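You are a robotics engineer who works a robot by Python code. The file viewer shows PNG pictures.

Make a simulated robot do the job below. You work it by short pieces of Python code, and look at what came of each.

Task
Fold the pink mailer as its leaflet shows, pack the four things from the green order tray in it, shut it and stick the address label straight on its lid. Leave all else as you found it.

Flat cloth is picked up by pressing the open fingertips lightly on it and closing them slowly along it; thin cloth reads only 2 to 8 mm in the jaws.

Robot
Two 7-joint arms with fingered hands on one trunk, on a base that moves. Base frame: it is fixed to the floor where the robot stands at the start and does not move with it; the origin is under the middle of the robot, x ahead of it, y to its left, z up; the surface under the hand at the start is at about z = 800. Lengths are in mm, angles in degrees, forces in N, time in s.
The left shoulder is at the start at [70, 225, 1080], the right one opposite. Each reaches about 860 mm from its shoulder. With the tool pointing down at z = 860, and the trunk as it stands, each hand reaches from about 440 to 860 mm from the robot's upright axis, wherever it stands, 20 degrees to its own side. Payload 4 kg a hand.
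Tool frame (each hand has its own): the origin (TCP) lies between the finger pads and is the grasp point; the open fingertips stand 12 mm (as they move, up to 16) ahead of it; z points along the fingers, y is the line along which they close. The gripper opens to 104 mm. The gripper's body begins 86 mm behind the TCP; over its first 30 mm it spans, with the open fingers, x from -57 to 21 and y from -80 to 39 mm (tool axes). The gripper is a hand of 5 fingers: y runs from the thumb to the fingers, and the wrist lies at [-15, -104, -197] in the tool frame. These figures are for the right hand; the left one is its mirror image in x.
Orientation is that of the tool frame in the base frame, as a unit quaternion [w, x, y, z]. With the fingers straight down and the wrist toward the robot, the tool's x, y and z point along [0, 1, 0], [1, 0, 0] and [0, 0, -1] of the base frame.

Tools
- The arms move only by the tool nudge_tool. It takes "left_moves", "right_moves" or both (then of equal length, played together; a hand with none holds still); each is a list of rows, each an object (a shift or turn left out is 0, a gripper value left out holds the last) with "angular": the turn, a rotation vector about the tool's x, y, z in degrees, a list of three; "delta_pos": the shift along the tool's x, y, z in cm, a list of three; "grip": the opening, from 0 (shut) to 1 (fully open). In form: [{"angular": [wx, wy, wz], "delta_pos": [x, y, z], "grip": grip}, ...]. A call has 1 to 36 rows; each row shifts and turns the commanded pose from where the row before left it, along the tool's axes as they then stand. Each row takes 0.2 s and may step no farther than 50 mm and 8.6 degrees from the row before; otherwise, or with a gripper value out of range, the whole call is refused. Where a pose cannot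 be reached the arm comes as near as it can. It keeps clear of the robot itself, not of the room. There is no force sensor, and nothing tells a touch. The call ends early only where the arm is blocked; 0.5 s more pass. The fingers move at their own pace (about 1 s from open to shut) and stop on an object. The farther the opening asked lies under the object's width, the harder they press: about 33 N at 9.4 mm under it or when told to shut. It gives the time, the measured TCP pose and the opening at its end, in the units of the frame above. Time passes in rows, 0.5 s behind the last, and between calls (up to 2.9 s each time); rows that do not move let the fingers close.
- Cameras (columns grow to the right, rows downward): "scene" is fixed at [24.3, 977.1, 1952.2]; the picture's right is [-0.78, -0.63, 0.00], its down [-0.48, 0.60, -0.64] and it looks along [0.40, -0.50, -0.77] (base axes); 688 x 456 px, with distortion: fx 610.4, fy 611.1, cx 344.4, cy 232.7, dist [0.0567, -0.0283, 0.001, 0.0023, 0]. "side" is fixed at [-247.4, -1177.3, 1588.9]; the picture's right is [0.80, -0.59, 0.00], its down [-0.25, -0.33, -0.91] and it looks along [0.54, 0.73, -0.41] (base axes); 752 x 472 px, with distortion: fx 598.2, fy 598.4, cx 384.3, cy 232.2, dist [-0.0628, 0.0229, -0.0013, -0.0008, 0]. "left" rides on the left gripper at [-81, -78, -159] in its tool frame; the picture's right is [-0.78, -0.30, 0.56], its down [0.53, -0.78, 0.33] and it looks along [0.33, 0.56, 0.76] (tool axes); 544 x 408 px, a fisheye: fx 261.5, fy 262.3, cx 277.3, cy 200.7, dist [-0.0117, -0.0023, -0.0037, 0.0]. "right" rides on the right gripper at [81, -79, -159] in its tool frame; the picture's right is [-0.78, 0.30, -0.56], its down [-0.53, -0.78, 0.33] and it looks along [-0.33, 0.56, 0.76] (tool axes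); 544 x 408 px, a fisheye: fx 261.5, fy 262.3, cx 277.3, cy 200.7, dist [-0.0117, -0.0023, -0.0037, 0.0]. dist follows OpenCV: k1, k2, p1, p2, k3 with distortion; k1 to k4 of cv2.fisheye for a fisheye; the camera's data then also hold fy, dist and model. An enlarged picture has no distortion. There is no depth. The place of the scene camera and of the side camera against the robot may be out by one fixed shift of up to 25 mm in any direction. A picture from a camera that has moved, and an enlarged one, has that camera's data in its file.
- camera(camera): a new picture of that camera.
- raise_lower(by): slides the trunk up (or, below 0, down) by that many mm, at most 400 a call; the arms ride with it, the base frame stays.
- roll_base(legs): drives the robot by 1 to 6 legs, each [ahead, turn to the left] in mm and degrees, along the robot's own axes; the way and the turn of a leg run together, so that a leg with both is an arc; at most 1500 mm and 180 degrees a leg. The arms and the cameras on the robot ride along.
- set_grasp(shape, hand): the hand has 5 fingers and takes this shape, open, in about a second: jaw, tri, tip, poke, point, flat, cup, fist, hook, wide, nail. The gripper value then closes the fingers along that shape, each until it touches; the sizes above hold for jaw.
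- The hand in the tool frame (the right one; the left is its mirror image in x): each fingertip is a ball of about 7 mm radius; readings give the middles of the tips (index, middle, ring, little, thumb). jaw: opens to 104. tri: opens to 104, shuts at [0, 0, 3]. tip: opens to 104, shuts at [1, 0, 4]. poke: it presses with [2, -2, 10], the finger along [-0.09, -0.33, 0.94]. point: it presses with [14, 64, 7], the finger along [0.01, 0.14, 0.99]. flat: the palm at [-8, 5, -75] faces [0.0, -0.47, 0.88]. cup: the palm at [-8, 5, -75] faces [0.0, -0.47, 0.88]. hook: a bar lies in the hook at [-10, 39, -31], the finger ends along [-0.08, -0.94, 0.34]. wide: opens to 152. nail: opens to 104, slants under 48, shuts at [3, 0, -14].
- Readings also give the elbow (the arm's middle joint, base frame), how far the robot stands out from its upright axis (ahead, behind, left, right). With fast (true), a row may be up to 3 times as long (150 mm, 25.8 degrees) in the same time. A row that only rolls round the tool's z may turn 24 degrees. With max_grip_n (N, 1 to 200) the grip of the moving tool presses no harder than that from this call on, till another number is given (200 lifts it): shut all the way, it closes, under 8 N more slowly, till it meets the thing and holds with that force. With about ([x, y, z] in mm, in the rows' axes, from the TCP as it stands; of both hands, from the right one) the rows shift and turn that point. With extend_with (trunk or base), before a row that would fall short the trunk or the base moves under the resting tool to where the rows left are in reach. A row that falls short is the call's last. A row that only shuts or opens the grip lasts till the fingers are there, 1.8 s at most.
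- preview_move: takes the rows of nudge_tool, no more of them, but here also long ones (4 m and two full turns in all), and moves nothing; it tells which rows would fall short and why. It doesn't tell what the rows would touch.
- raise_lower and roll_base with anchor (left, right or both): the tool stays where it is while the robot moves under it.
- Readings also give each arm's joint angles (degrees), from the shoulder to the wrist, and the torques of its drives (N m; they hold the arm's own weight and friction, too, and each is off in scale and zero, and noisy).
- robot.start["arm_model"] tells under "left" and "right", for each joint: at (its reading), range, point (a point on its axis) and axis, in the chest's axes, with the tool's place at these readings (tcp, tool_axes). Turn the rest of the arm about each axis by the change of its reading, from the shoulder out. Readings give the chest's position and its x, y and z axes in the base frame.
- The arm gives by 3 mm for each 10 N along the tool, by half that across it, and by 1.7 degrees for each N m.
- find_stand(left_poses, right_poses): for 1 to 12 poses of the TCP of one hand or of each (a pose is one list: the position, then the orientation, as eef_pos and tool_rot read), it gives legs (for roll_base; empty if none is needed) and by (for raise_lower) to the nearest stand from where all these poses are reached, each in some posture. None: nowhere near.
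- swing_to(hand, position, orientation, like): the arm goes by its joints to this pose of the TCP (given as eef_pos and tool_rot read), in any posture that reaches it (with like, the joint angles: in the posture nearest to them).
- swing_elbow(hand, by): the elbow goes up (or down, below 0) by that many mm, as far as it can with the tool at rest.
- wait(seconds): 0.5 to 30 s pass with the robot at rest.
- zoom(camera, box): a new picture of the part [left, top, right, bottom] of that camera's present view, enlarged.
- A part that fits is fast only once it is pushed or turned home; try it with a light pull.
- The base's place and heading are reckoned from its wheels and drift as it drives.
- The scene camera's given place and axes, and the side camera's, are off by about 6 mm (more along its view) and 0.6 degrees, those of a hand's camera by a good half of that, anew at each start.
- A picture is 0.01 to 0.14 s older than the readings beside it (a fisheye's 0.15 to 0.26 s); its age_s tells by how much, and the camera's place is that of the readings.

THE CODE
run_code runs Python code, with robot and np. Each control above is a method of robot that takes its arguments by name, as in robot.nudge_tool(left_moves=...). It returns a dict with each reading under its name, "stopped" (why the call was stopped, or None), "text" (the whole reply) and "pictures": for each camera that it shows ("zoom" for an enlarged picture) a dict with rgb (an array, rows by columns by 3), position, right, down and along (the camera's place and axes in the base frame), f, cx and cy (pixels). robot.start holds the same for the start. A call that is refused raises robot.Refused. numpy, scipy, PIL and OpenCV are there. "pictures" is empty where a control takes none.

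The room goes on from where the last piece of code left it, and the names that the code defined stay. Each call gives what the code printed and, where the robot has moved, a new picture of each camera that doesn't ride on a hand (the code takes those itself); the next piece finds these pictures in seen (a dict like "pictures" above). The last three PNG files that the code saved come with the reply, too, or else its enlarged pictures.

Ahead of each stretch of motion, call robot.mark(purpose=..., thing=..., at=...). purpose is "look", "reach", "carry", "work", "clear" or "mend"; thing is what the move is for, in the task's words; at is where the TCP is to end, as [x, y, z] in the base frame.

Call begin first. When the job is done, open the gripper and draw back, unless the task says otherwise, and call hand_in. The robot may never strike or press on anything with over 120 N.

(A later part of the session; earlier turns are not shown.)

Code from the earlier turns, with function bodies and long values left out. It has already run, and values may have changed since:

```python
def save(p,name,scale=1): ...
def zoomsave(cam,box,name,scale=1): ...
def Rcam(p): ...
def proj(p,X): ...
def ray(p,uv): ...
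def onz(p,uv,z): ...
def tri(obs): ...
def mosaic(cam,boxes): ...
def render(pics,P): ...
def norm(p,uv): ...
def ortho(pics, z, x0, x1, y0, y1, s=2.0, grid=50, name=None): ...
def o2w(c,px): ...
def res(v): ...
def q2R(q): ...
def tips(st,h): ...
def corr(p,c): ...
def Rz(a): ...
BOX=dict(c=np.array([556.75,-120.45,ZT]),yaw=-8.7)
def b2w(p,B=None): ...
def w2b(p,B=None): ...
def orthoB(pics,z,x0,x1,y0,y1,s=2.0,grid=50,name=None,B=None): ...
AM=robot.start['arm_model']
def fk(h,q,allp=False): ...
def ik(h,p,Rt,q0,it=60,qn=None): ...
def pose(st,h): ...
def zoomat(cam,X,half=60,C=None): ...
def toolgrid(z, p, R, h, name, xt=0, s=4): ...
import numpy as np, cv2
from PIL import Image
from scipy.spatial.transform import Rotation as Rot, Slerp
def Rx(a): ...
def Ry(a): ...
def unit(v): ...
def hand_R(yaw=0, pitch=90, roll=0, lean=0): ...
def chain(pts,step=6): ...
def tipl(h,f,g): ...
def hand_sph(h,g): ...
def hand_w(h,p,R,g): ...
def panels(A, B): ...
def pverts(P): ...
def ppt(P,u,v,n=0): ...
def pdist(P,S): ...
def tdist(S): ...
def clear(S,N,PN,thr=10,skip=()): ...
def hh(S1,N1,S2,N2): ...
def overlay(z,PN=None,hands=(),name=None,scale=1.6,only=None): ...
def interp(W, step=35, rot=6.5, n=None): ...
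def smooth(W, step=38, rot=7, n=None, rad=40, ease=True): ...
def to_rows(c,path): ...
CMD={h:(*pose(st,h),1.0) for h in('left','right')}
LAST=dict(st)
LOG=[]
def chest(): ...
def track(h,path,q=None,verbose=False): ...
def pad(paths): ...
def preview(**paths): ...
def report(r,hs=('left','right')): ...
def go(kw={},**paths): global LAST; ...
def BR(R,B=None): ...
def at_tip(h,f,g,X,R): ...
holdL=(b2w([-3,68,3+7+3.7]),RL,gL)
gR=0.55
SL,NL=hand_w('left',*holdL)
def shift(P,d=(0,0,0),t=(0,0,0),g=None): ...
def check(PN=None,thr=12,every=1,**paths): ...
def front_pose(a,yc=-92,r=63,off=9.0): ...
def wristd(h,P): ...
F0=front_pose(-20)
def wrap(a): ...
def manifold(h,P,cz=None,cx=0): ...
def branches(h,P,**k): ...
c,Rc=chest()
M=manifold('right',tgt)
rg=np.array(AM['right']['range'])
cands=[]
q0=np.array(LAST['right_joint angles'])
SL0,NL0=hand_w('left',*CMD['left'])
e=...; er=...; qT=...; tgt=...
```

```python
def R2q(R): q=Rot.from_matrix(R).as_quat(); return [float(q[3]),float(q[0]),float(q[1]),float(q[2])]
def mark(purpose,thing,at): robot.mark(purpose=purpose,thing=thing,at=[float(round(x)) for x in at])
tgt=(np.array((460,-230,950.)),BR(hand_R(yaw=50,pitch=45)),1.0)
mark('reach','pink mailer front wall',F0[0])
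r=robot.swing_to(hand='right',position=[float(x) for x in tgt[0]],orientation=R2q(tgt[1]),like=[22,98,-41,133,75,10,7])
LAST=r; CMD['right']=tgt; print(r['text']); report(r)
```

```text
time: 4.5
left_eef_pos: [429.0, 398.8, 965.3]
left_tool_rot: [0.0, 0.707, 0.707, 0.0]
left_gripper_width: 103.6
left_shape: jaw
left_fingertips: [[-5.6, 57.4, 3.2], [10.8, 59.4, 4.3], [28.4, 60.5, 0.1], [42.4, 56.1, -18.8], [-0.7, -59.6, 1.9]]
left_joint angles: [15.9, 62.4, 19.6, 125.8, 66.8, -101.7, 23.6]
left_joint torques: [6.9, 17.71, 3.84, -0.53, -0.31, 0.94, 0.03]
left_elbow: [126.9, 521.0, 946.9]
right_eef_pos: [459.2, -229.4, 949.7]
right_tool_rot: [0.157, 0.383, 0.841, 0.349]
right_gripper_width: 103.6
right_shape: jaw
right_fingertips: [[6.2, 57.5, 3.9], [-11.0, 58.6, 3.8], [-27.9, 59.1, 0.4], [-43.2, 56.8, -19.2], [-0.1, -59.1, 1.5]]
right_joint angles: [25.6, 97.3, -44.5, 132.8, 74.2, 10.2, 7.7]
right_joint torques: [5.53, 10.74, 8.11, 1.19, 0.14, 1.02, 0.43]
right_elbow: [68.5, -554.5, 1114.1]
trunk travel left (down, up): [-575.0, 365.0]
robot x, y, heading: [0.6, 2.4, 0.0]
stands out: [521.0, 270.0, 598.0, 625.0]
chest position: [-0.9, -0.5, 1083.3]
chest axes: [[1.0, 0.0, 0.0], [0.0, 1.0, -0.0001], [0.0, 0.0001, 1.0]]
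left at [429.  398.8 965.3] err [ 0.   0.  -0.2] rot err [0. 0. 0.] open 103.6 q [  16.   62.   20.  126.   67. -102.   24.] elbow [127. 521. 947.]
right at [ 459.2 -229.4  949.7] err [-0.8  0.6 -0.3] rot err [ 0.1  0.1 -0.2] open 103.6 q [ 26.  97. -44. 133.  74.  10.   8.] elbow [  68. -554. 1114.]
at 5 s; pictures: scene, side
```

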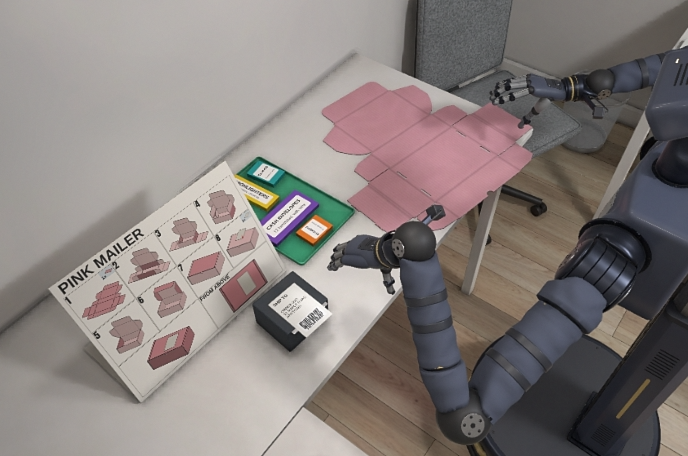

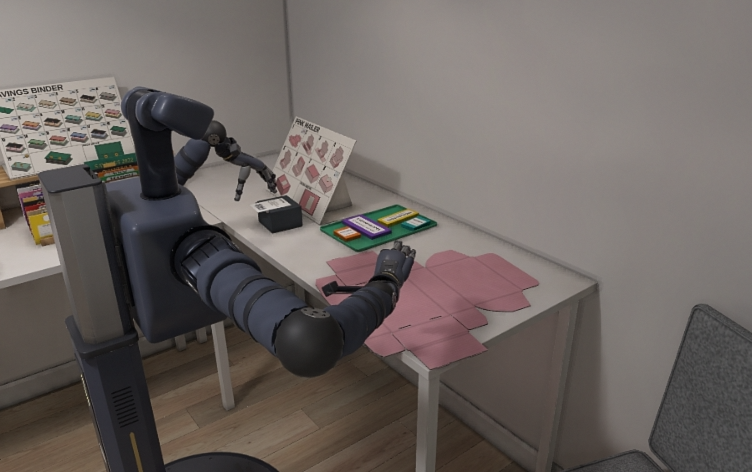

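```python
traySide=[corr(p,'side') for p in mosaic('side',[[315,185,440,263],[225,175,350,253]])]
trayScene=[corr(p,'scene') for p in mosaic('scene',[[215,145,330,221],[250,190,365,266],[235,270,350,346]])]
R1=corr(robot.camera(camera='right')['pictures']['right'],'right')
F0=front_pose(-25)
pre=shift(F0,d=BR(np.eye(3))@[-36,-14,6])
mid2=(np.array([383,-215,870.]),BR(hand_R(yaw=42,pitch=30)),gR)
pR=smooth([CMD['right'],mid2,pre,F0],n=17,rad=20)
pL=smooth([CMD['left'],shift(holdL,(0,20,70)),shift(holdL,(0,0,6))],n=17,rad=30)
print([int(wristd('right',P)) for P in pR])
check(panels({},BOX),left=pL,right=pR)
r=preview(left=pL,right=pR)
r=preview(right=pR+[front_pose(a) for a in range(-10,126,10)])
```

```text
[290, 283, 277, 272, 270, 269, 270, 273, 279, 286, 295, 304, 313, 323, 331, 336, 338]
 0 hh 510(cam-ixT) | l [434 383 963] [] q[ 13  70  16 126  72 -92  26] | r [ 455 -229  945] [] q[ 27  97 -48 133  79  12   1]
 1 hh 492(cam-ixT) | l [443 353 957] [] q[ 20  76   3 126  76 -83  25] | r [ 446 -227  935] [] q[ 27  98 -53 135  85  18  -8]
 2 hh 474(cam-ixT) | l [453 322 951] [] q[ 34  75 -14 125  77 -80  22] | r [ 437 -225  926] [] q[ 26  98 -56 136  88  23 -14]
 3 hh 450(ix-ixT) | l [463 291 945] [] q[ 41  69 -21 124  77 -82  18] | r [ 427 -224  916] [] q[ 24  98 -59 137  88  28 -18]
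 4 hh 418(ix-ixT) | l [472 260 940] [] q[ 46  64 -27 123  77 -83  14] | r [ 418 -222  906] [] q[ 22  97 -62 137  87  33 -21]
 5 hh 387(ix-ixT) | l [482 229 934] [] q[ 51  59 -32 120  77 -82  10] | r [ 409 -220  897] [] q[ 20  96 -65 138  86  38 -24]
 6 hh 359(ix-ixT) | l [492 198 928] [] q[ 55  54 -37 117  78 -82   5] | r [ 399 -218  887] [] q[ 18  94 -67 137  84  43 -26]
 7 hh 331(ix-ixT) | l [501 167 922] [] q[ 58  50 -42 113  79 -81   0] | r [ 391 -216  877] [] q[ 16  92 -69 137  82  47 -28]
 8 hh 304(ix-ixT) | l [511 136 917] [] q[ 61  45 -46 109  81 -80  -6] | r [ 385 -212  865] [] q[ 14  90 -71 136  81  50 -30]
 9 hh 275(ixT-ixT) | l [521 106 911] [] q[ 64  40 -50 104  83 -79 -12] | r [ 384 -208  852] ['f:thT 10', 'efr:thT 11'] q[ 13  87 -71 134  80  51 -31]
10 hh 247(ixT-ixT) | l [530  75 905] [] q[ 66  35 -53  98  85 -79 -19] | r [ 384 -203  839] ['f:thT 2', 'efr:thT 5'] q[ 12  85 -71 132  79  51 -32]
11 hh 222(ixT-ixT) | l [540  44 899] [] q[ 69  29 -57  91  87 -79 -26] | r [ 385 -198  826] ['f:thT 5', 'efr:thT 9'] q[ 12  82 -72 131  78  51 -33]
12 hh 199(ixT-ixT) | l [550  13 894] [] q[ 71  23 -59  84  90 -79 -34] | r [ 388 -193  814] [] q[ 11  80 -71 129  78  50 -34]
13 hh 173(ixT-ixT) | l [559 -18 886] [] q[ 73  17 -62  75  93 -80 -43] | r [ 398 -188  806] [] q[ 12  77 -71 127  78  49 -34]
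14 hh 145(ix-ixT) | l [564 -41 858] [] q[ 72  12 -64  69  93 -78 -49] | r [ 410 -185  803] ['f:th 7', 'efr:th 9'] q[ 13  75 -70 125  79  47 -34]
15 hh 128(ix-ixT) | l [564 -49 832] [] q[ 71  11 -66  67  93 -76 -51] | r [ 420 -183  802] ['f:th 1', 'efr:th 3'] q[ 14  74 -69 124  79  45 -34]
16 hh 121(ix-ixT) | l [564 -53 821] ['base:mdT 6', 'table:mdT 9'] q[ 70  11 -67  66  93 -75 -51] | r [ 424 -182  801] ['f:th -1', 'efr:th 1'] q[ 14  73 -69 123  79  45 -33]
every row is in reach
right hand would fall short: row 26, 27, 28, 29, 30, 31 (row 26: joint 3, 5 at its end (1 is at the shoulder); short by 10.0 mm and 4.0 degrees; another posture of the arm reaches the last pose; with extend_with the robot looks for a place from which the rows are in reach)
at 5 s; pictures: scene, side, 088_zoom.png, 089_zoom.png, 090_zoom.png
```

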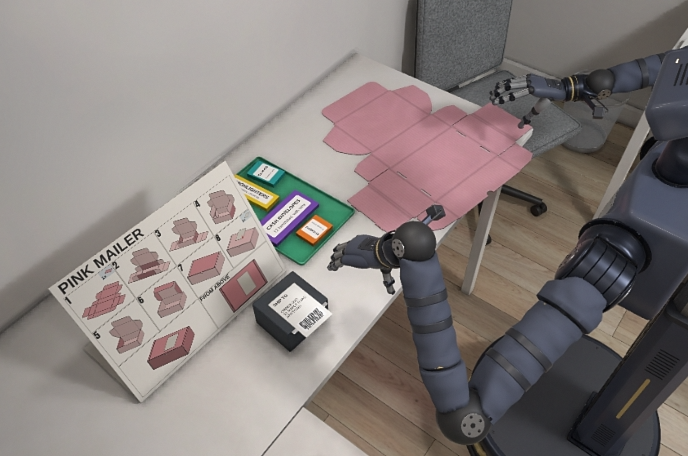

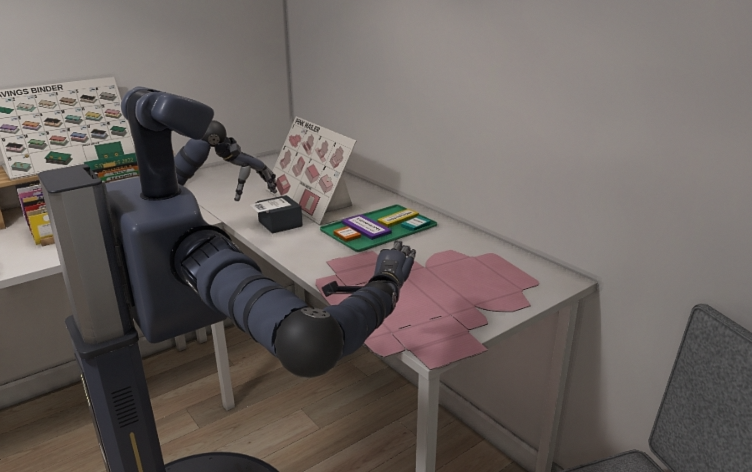

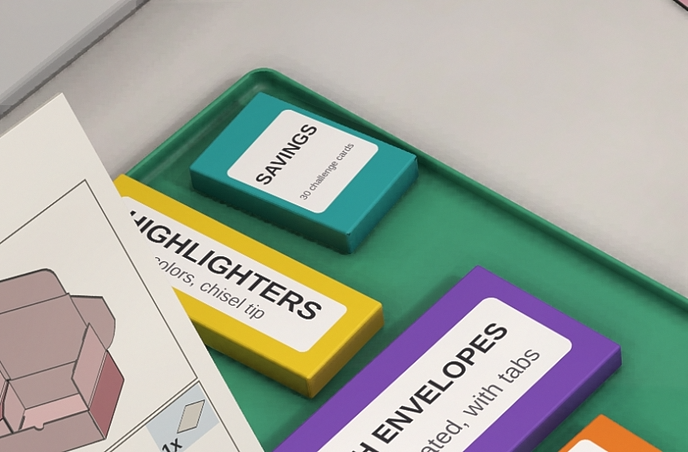

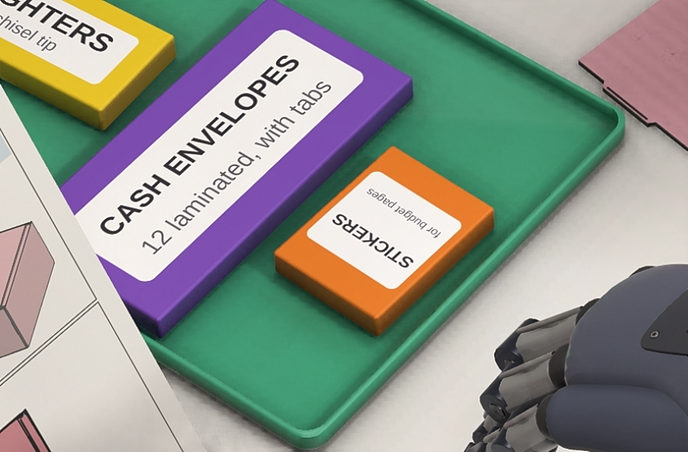

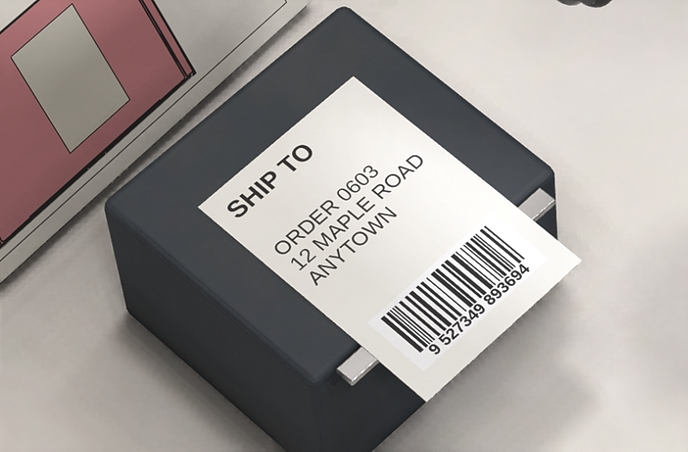

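```python
def mk_front(y0,y1,y2,p0=30,p2=88,yc=-92):
    def fp(a,r=63,off=9.0):
        ar=np.radians(a); X=np.array([-81-r*np.cos(ar)-off*np.sin(ar),yc,1.5+r*np.sin(ar)-off*np.cos(ar)])
        R=BR(hand_R(yaw=np.interp(a,[0,50,130],[y0,y1,y2]),pitch=np.interp(a,[-20,0,130],[p0,p0,p2]))); return at_tip('right','th',gR,b2w(X),R)
    return fp
def silent(**paths):
    paths=pad(paths); r=robot.preview_move(**{h+'_moves':to_rows(CMD[h],v) for h,v in paths.items()}); return ' / '.join(l for l in r['text'].split('\n') if 'fingertips' not in l)[:170]
qs=track('right',pR)[-1][0]
for ys in ((42,42,28),(42,55,45),(42,62,55),(42,70,60),(42,30,20)):
    fp=mk_front(*ys); path=[fp(a) for a in range(-10,126,10)]
    T=track('right',path,q=qs); print(ys,[tuple(t[0][4:].round().astype(int).tolist()) for t in T[::2]],min(int(wristd('right',P)) for P in path))
    print('   ',silent(right=pR+path))
```

```text
(42, 42, 28) [(81, 45, -35), (92, 39, -42), (119, 30, -60), (160, 26, -89), (163, 34, -80), (163, 39, -74), (163, 32, -52)] 252
    right hand would fall short: row 26, 27, 28, 29, 30, 31 (row 26: joint 3, 5 at its end (1 is at the shoulder); short by 10.0 mm and 4.0 degrees; another posture of the ar
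(42, 55, 45) [(81, 45, -35), (88, 37, -37), (101, 21, -41), (144, 7, -73), (163, 13, -82), (163, 17, -74), (163, 12, -53)] 280
    right hand would fall short: row 26, 27, 28, 29, 30, 31 (row 26: joint 3, 5 at its end (1 is at the shoulder); short by 7.0 mm and 3.0 degrees; another posture of the arm
(42, 62, 55) [(81, 45, -35), (85, 36, -34), (85, 18, -24), (25, 5, 45), (17, -1, 66), (71, -8, 21), (82, -31, 9)] 292
    every row is in reach
(42, 70, 60) [(81, 45, -35), (82, 35, -30), (62, 16, -1), (-13, 15, 82), (-58, 14, 134), (-81, 23, 164), (-88, 34, 171)] 302
    every row is in reach
(42, 30, 20) [(81, 45, -35), (96, 41, -47), (128, 40, -71), (161, 46, -91), (163, 52, -83), (163, 52, -68), (163, 44, -47)] 228
    right hand would fall short: row 23, 24, 25, 28, 29, 30, 31 (row 23: joint 4 at its end (1 is at the shoulder); short by 4.0 mm and 2.0 degrees; another posture of the ar
at 5 s; pictures: scene, side
```

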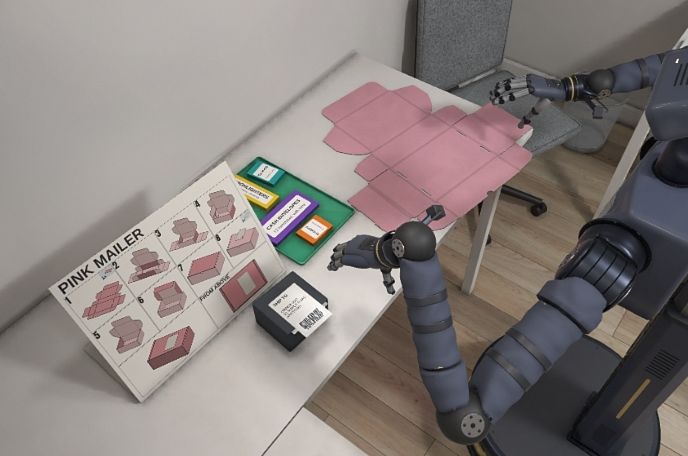

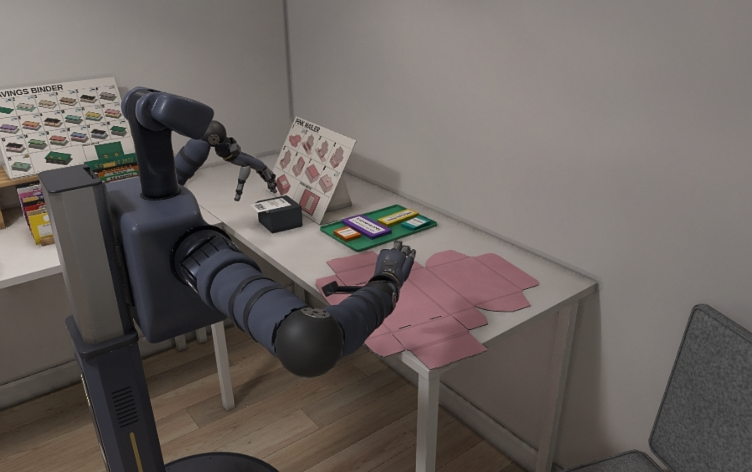

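```python
fp=mk_front(48,60,55)
F0=fp(-26)
pre=shift(F0,d=BR(np.eye(3))@[-44,-16,4])
mid2=(np.array([368,-215,860.]),BR(hand_R(yaw=48,pitch=30)),gR)
pR=smooth([CMD['right'],mid2,pre,F0],n=17,rad=20)
ok=True
for i,P in enumerate(pR[7:]): print(i+7,int(wristd('right',P)),clear(*hand_w('right',*P),panels({},BOX),14))
s=silent(left=pL,right=pR); print(s)
mins=[min(pdist(p_,hand_w('right',*P)[0]).min() for p_ in panels({},BOX).values()) for P in pR[:14]]
if 'every row' in s and min(mins)>7:
    mark('reach','pink mailer floor and front wall',F0[0])
    r=go(left=pL,right=pR)
    print(r['left_fingertips'],r['right_fingertips'],r['left_joint torques'])
```

```text
7 285 []
8 291 []
9 299 []
10 308 ['f:thT 12']
11 317 []
12 327 []
13 336 []
14 344 ['f:th 7', 'efr:th 8']
15 349 ['f:th 1', 'efr:th 1']
16 352 ['f:th -3', 'efr:th -3', 'table:thT 13']
every row is in reach
t 8.4 rows 17 chest [0.4, -0.6, 1079.6]
left at [563.7 -52.5 822.2] err [-0.4  0.3  1.1] rot err [ 0.1 -0.1 -0. ] open 61.4 q [ 61.   5. -48.  67.  75. -87. -52.] elbow [364. 238. 933.]
right at [ 423.7 -180.7  798.9] err [ 0.5  0.2 -1.2] rot err [-0.1 -0.2 -0.1] open 56.7 q [ 16.  75. -68. 121.  70.  42. -22.] elbow [ 106. -537.  983.]
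[[-6.1, 37.4, 3.8], [10.3, 37.8, 3.3], [27.8, 38.0, 0.2], [43.7, 39.3, -11.6], [-0.2, -38.2, 2.6]] [[6.5, 34.8, 4.5], [-10.6, 35.0, 4.0], [-27.4, 36.9, 0.5], [-43.4, 38.6, -12.4], [-0.4, -37.1, 2.7]] [15.61, -0.6, 3.73, 2.96, 0.54, 0.83, -0.02]
at 8 s; pictures: scene, side
```

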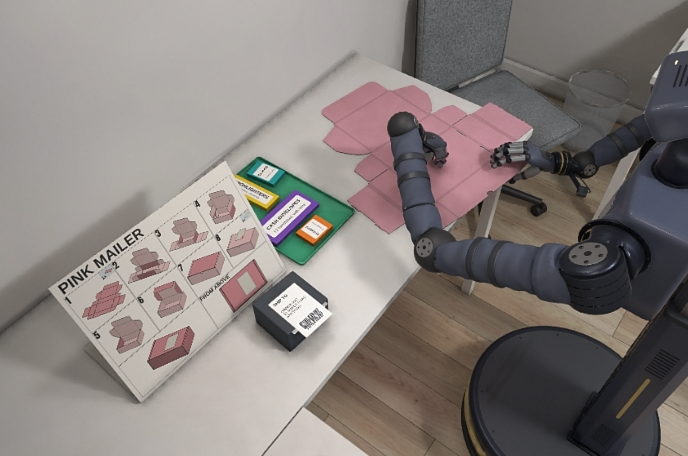

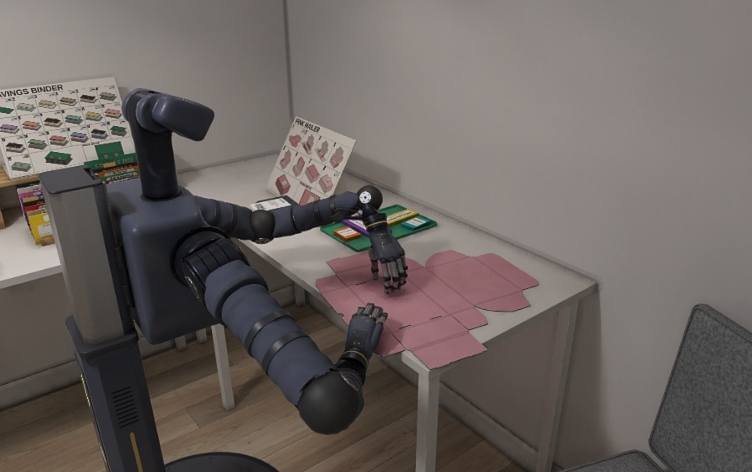

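```python
def H_now(h): 
    p,R=pose(LAST,h); return hand_w(h,p,R,min(1,LAST[h+'_gripper_width']/104))[0]
def tipS(h): return np.c_[tips(LAST,h),np.full(5,7.)]
def handcam(h):
    p=robot.camera(camera=h)['pictures'][h]; return p
zA=zoomat('side',b2w([-60,0,30]),63); zB=zoomat('scene',b2w([-60,-20,30]),70)
PN=panels({},BOX)
overlay(zA,PN,[tipS('left'),tipS('right')],'a.png'); overlay(zB,PN,[tipS('left'),tipS('right')],'b.png')
L1=handcam('left'); R2=handcam('right')
Image.fromarray(np.hstack([overlay(L1,PN,[tipS('left')],scale=1.7),overlay(R2,PN,[tipS('right')],scale=1.7)])).save('c.png')
```

```text
at 8 s; pictures: a.png, b.png, c.png
```

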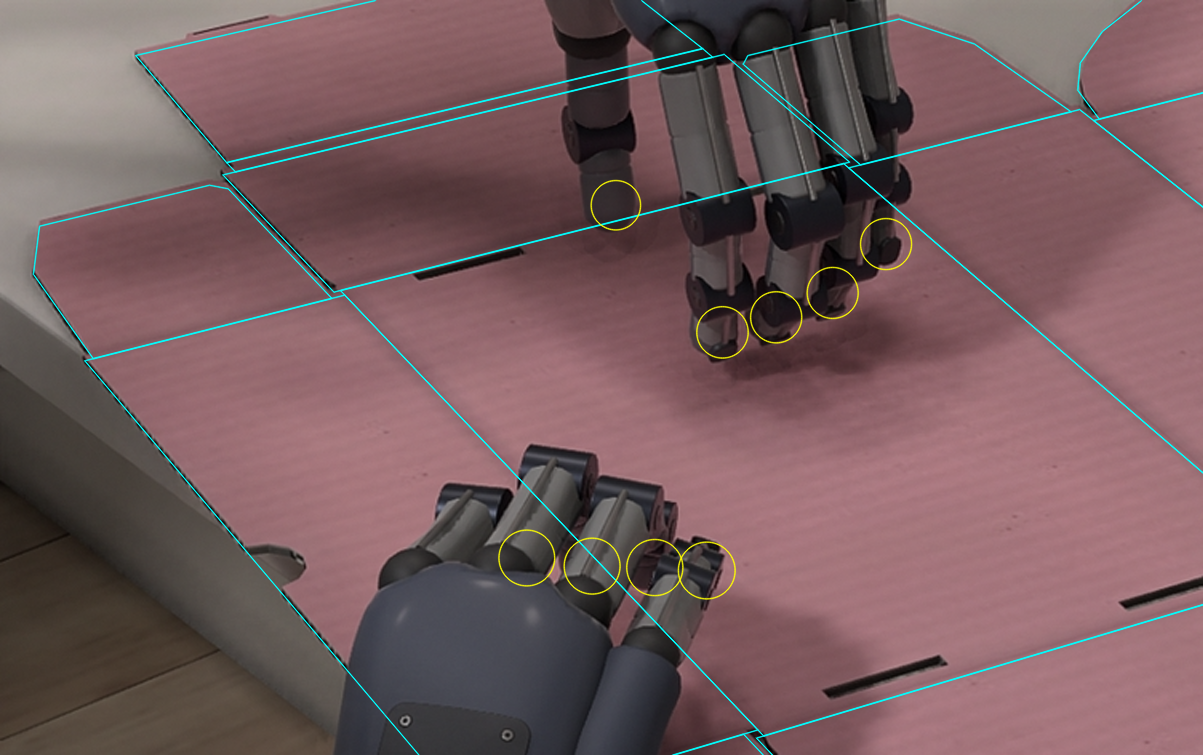

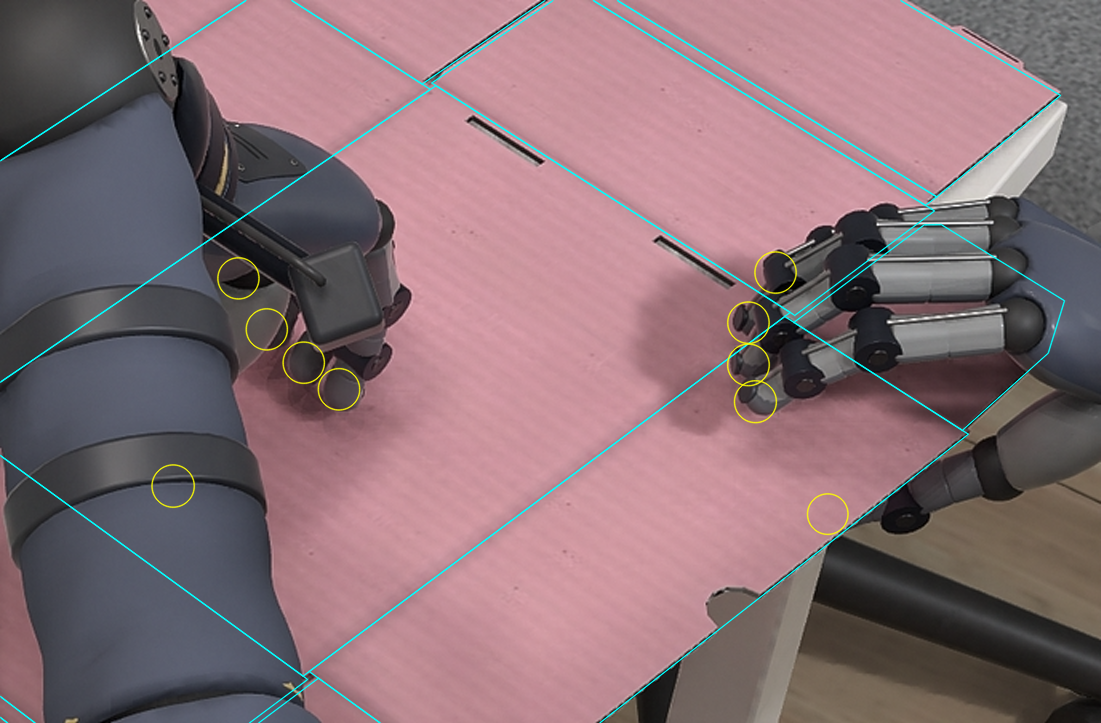

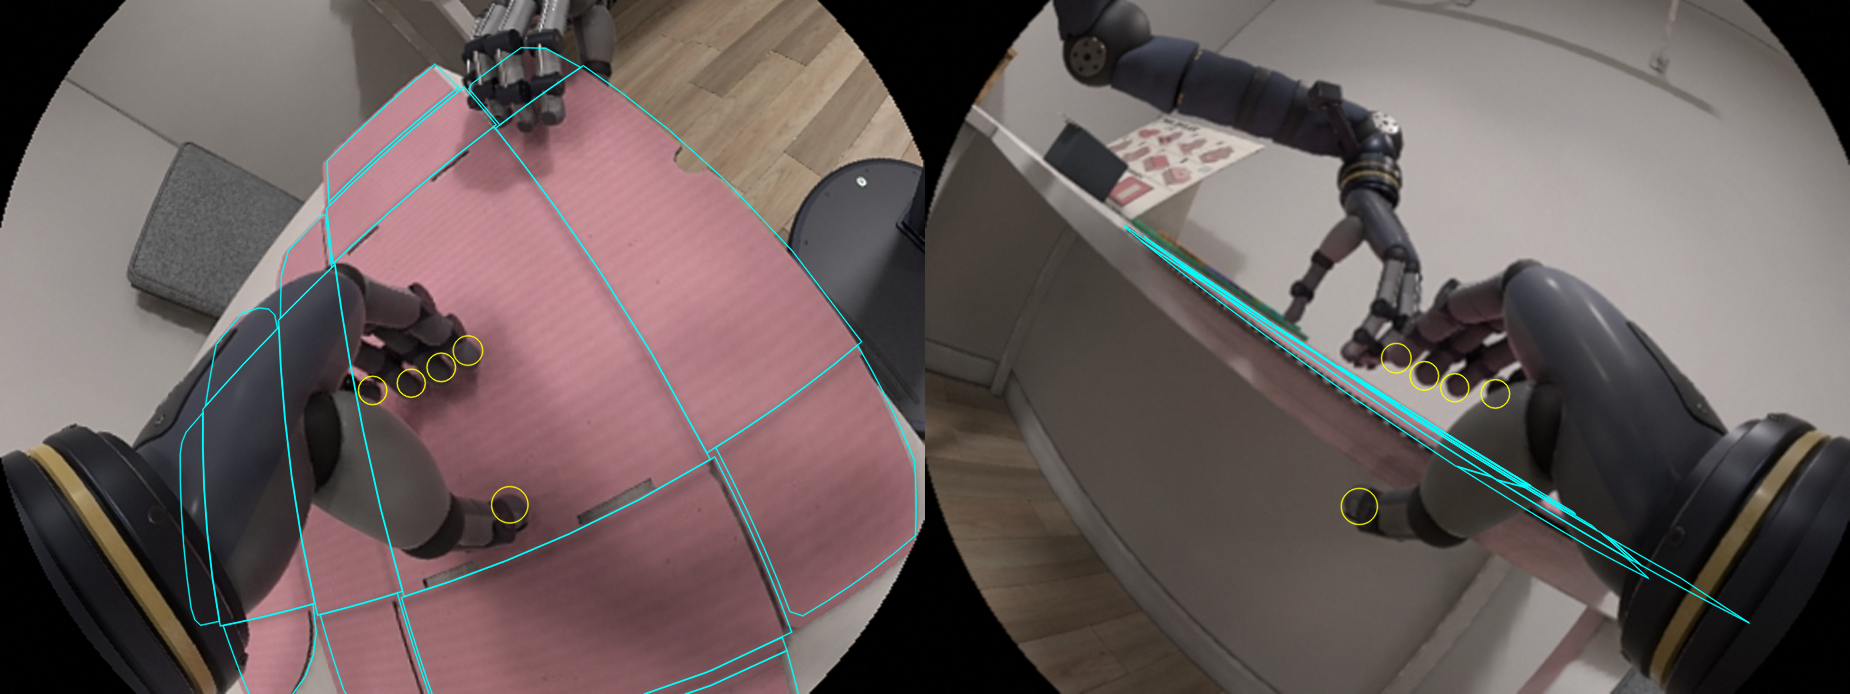

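```python
Hp=shift(holdL,(0,0,-3.5))
mark('work','pink mailer floor held down',Hp[0])
r=go(left=interp([CMD['left'],Hp],n=3))
print(r['left_fingertips'],r['left_joint torques']); print(tips(r,'left'))
```

```text
t 9.3 rows 3 chest [-0.4, 0.3, 1080.0]
left at [564.9 -52.7 814.4] err [0.8 0.1 2.8] rot err [-0.1 -0.2 -0. ] open 61.2 q [ 60.   5. -48.  67.  75. -86. -53.] elbow [363. 239. 929.]
right at [ 423.3 -180.8  801. ] err [0.1 0.1 0.9] rot err [-0.1 -0.2 -0.1] open 56.7 q [ 16.  75. -68. 121.  70.  42. -22.] elbow [ 106. -537.  983.]
[[-6.1, 37.4, 3.8], [10.3, 37.8, 3.3], [27.8, 38.0, 0.2], [43.7, 39.3, -11.6], [-0.2, -38.2, 2.6]] [14.37, -1.38, 3.25, 1.8, 0.31, 0.65, -0.12]
[[553.22 -88.75 810.64]
 [569.36 -91.63 811.21]
 [586.62 -94.48 814.38]
 [602.09 -98.14 826.25]
 [570.5  -14.92 811.73]]
at 9 s; pictures: scene, side
```

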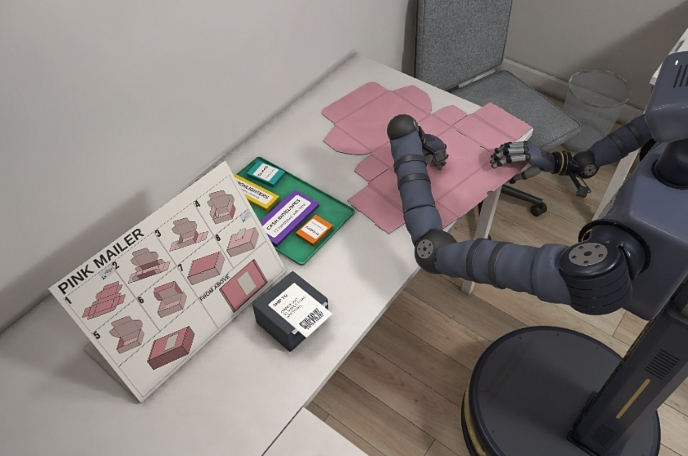

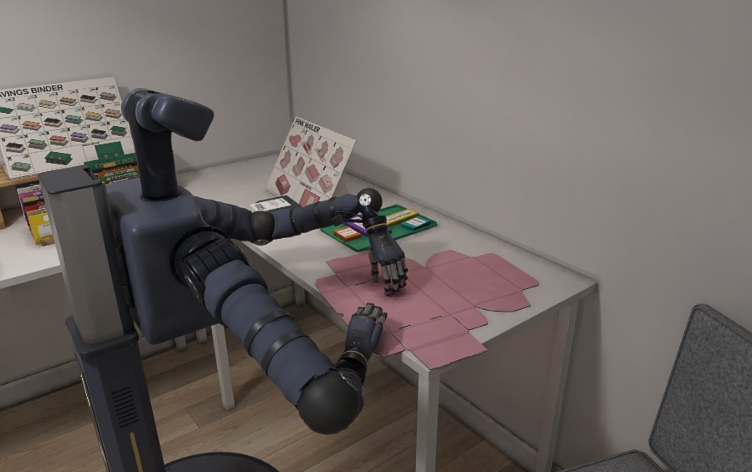

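```python
def spin(R,a): return R@Rot.from_rotvec(np.radians(a)*np.array([0,.6,.8])).as_matrix()
def mk_front(y0,y1,y2,sp=0,p0=30,p2=88,yc=-92):
    def fp(a,r=63,off=9.0):
        ar=np.radians(a); X=np.array([-81-r*np.cos(ar)-off*np.sin(ar),yc,1.5+r*np.sin(ar)-off*np.cos(ar)])
        R=BR(hand_R(yaw=np.interp(a,[0,60,130],[y0,y1,y2]),pitch=np.interp(a,[-20,0,130],[p0,p0,p2])))
        return at_tip('right','th',gR,b2w(X),spin(R,np.interp(a,[0,100],[0,sp])))
    return fp
for ys in ((48,50,50,25),(48,54,54,25),(48,58,56,25),(48,62,60,25)):
    fp=mk_front(*ys); As=list(range(-18,126,8)); path=[fp(a) for a in As]
    T=track('right',path); print(ys,[tuple(t[0][4:].round().astype(int).tolist()) for t in T[::2]],path[-1][1][:,1].round(2),path[-1][1][:,2].round(2))
    print('   ',silent(right=path))
fp=mk_front(48,56,55,25)
for a in (0,15,30,50,70,90,110,125):
    P=fp(a); S,N=hand_w('right',*P); print(a,P[0].round(),clear(S,N,panels(dict(f=max(a,0)),BOX),15),hh(S,N,SL,NL),pdist(panels(dict(f=a),BOX)['f'],S[np.isin(N,['ix','ixT','md','mdT','palm','cam'])]).min().round())
```

```text
(48, 50, 50, 25) [(71, 42, -23), (73, 41, -24), (83, 32, -25), (100, 21, -31), (139, 12, -58), (162, 12, -66), (163, 79, -136), (163, 114, -171), (163, 114, -171)] [0.93 0.37 0.08] [-0.04  0.3  -0.95]
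    every row is in reach
(48, 54, 54, 25) [(71, 42, -23), (73, 41, -24), (81, 32, -23), (93, 20, -24), (128, 8, -48), (151, 7, -56), (163, 44, -150), (163, 114, -171), (163, 114, -171)] [0.9  0.43 0.08] [-0.06  0.3  -0.95]
    every row is in reach
(48, 58, 56, 25) [(71, 42, -23), (73, 41, -24), (79, 31, -20), (85, 18, -16), (98, 4, -19), (85, -10, 4), (82, -23, 15), (83, -35, 20), (82, -46, 23)] [0.88 0.47 0.08] [-0.07  0.3  -0.95]
    every row is in reach
(48, 62, 60, 25) [(71, 42, -23), (73, 41, -24), (77, 31, -18), (76, 17, -7), (44, 5, 36), (-9, 5, 102), (-31, 5, 136), (-51, 9, 166), (-51, 12, 171)] [0.85 0.53 0.08] [-0.09  0.29 -0.95]
    right hand would fall short: row 17 (row 17: joint 3, 7 at its end (1 is at the shoulder); short by 8.0 mm and 4.0 degrees; another posture of the arm reaches the last po
0 [ 413. -179.  827.] ['f:th -10', 'efr:th 1'] 125(mdT-ix) 44.0
15 [ 417. -178.  841.] ['f:th -10', 'efr:th 1'] 118(mdT-ix) 44.0
30 [ 424. -177.  855.] ['f:th -9', 'efr:th 2'] 110(mdT-ix) 43.0
50 [ 440. -177.  869.] ['f:th -7', 'efr:th 5'] 97(mdT-ix) 39.0
70 [ 461. -179.  877.] ['f:th -4', 'efr:th 8'] 82(mdT-md) 36.0
90 [ 485. -182.  879.] ['f:thT 0', 'efr:th 13'] 66(ixT-md) 34.0
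110 [ 508. -186.  872.] ['f:thT 0'] 51(ixT-md) 32.0
125 [ 524. -188.  863.] ['f:thT 0'] 45(ixT-md) 31.0
at 9 s; pictures: scene, side
```

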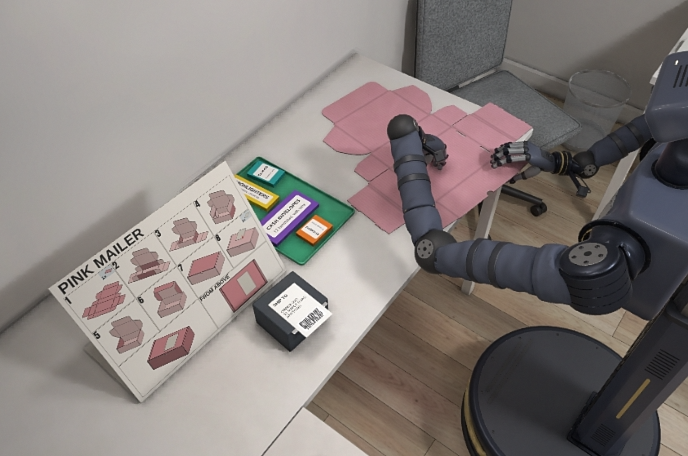

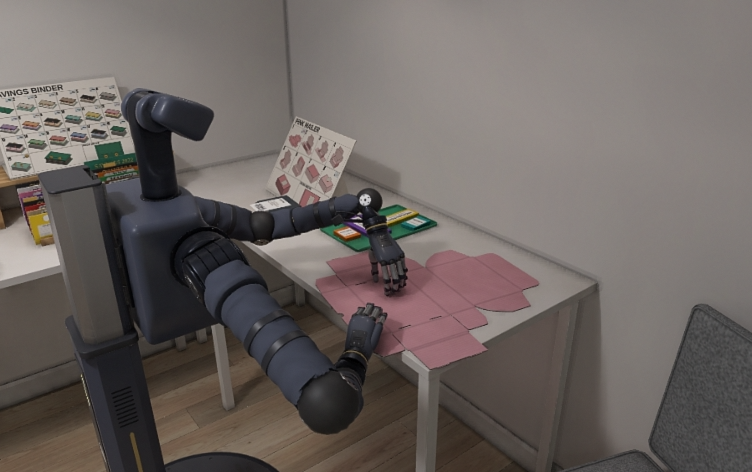

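```python
fp0=mk_front(48,55,54,25)
def fp(a,**k): return shift(fp0(a,**k),d=BR(np.eye(3))@[0,np.interp(a,[-26,10],[0,8]),0])
As=[-22,-16,-9,-1,8,17,26,35,44,53,62,71,80,89,97,104,108]
path=[fp(a) for a in As]
Hp=shift(holdL,(0,0,-5.5))
s=silent(right=path); print(s)
if 'every' in s:
    mark('work','pink mailer front wall',path[-1][0])
    r=go(left=[Hp],right=path)
    print(r['left_joint torques'],r['right_joint torques'])
    zA=zoomat('side',b2w([-60,0,30]),80); zB=zoomat('scene',b2w([-60,-20,30]),80)
    PN=panels(dict(f=108),BOX)
    overlay(zA,PN,[tipS('left'),tipS('right')],'a.png'); overlay(zB,PN,[tipS('left'),tipS('right')],'b.png')
```

```text
every row is in reach
t 14.1 rows 17 chest [-0.9, -0.0, 1079.9]
left at [565.  -52.9 814.4] err [ 0.9 -0.1  4.8] rot err [-0.1 -0.4  0.1] open 62.2 q [ 60.   5. -48.  67.  75. -86. -52.] elbow [364. 238. 927.]
right at [ 505.7 -178.5  876. ] err [-1.7 -0.4  2.7] rot err [ 0.4  0.1 -0.3] open 57.0 q [ 33.  52. -26. 118.  70. -66.  22.] elbow [ 200. -481.  916.]
[13.31, -1.03, 2.24, 1.54, 0.25, 0.14, -0.01] [11.24, 7.16, 8.33, 2.78, -0.38, 1.42, 0.48]
at 14 s; pictures: scene, side, a.png, b.png
```

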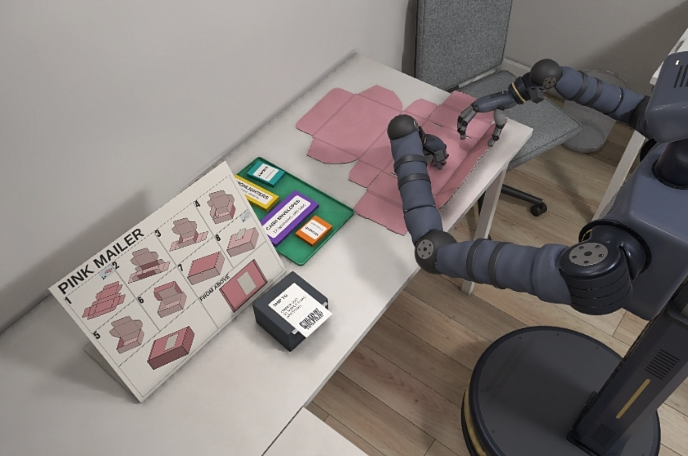

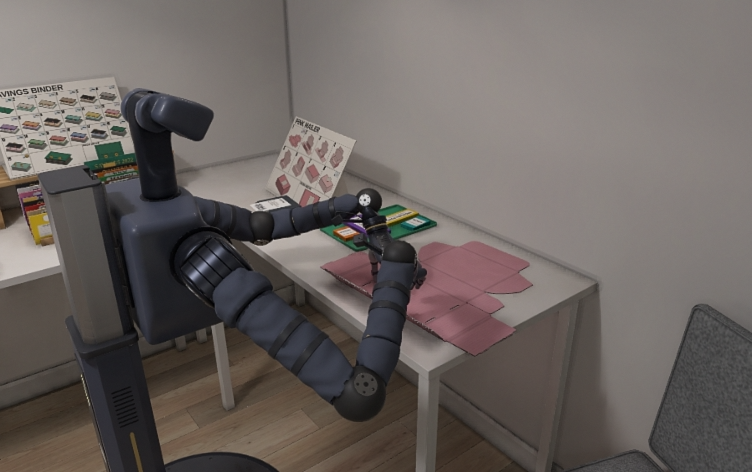

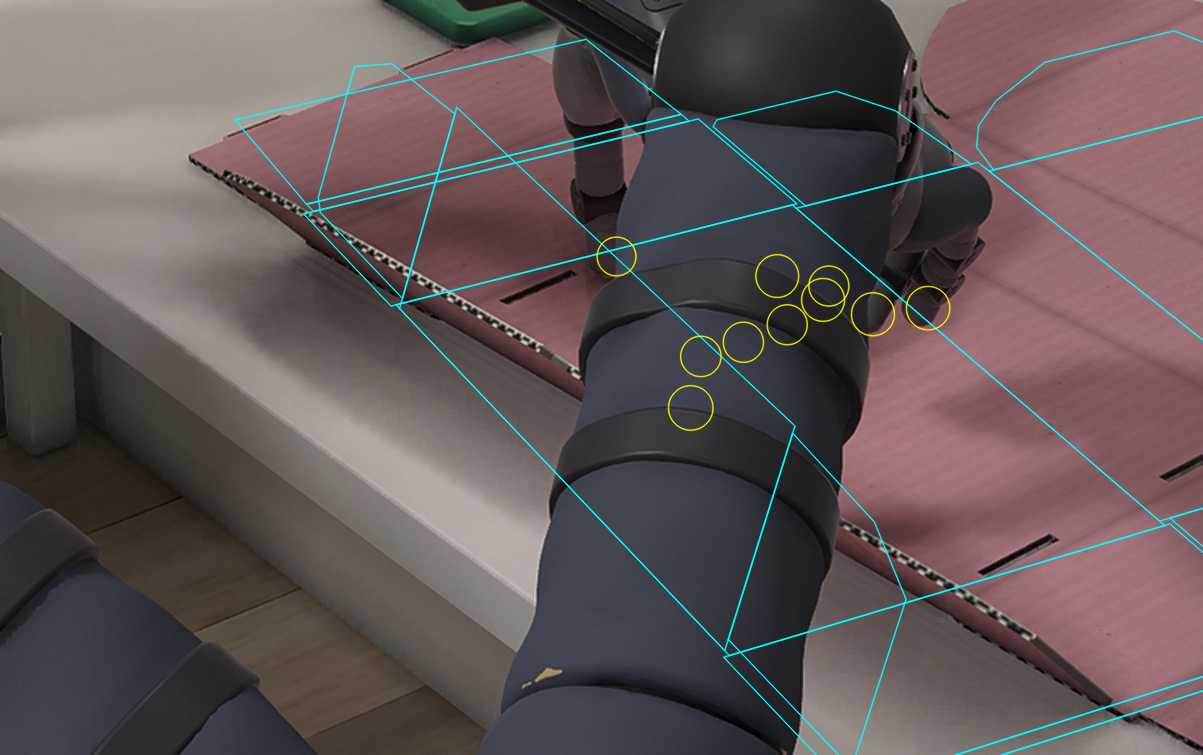

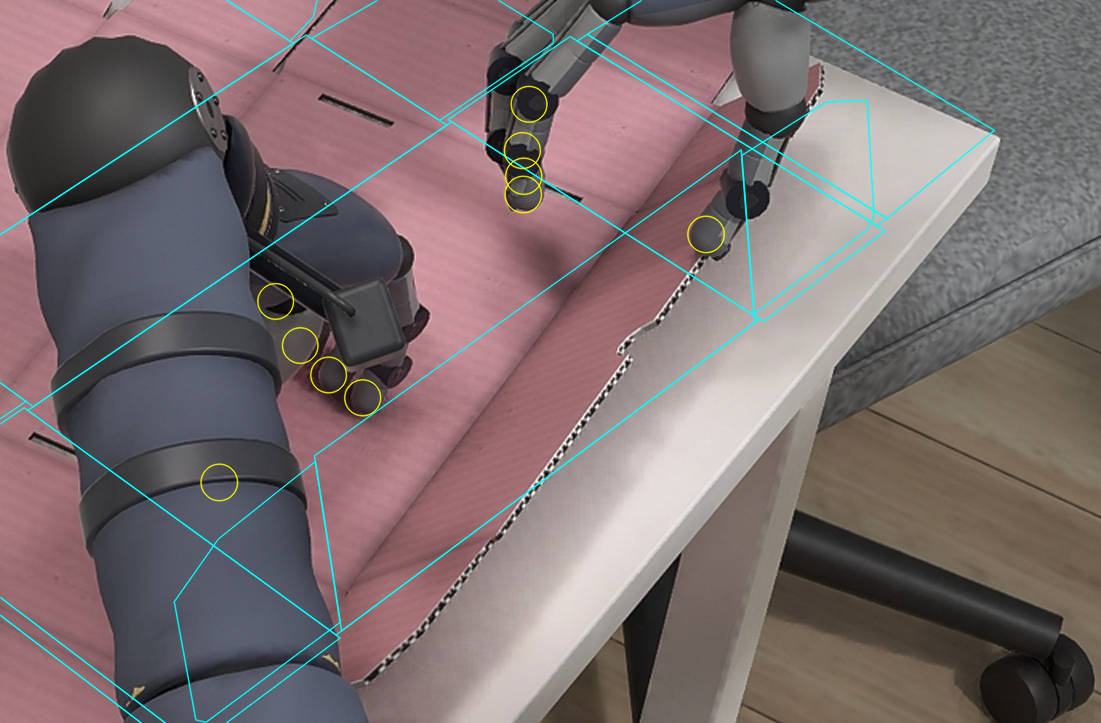

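```python
def Jv(h,r):
    p,R,pts,axs=fk(h,r[h+'_joint angles'],True); return np.cross(axs,p-pts)/1000
t0=np.array(LOG[0]['left_joint torques'])
for r_ in LOG[1:]:
    J=Jv('left',r_); d=np.array(r_['left_joint torques'])-t0; print(np.linalg.lstsq(-J,d,rcond=None)[0], d, J[:,2], -(d@J[:,2])/(J[:,2]@J[:,2]))
def fresh(cam,boxes): return [corr(p,cam) for p in mosaic(cam,boxes)]
sc=fresh('scene',[[x,y,x+130,y+86] for x in (230,320,410) for y in (70,140)]+[[240,190,370,276]])
sd=fresh('side',[[x,y,x+140,y+88] for x in (300,410) for y in (205,280)])
ortho(sc,804,380,1000,-420,420,1.7,name='a.png'); ortho(sd,804,380,1000,-420,420,1.7,name='b.png')
```

```text
[-1.07  2.04  3.26] [-1.24 -0.78 -0.48 -1.16 -0.23 -0.18 -0.1 ] [ 0.49 -0.14  0.28  0.23  0.09  0.05  0.01] 2.30419740848257
[0.67 1.06 4.8 ] [-2.3  -0.43 -1.49 -1.42 -0.29 -0.69  0.01] [ 0.49 -0.14  0.29  0.23  0.09  0.06  0.01] 4.637956764350338
at 14 s; pictures: a.png, b.png
```

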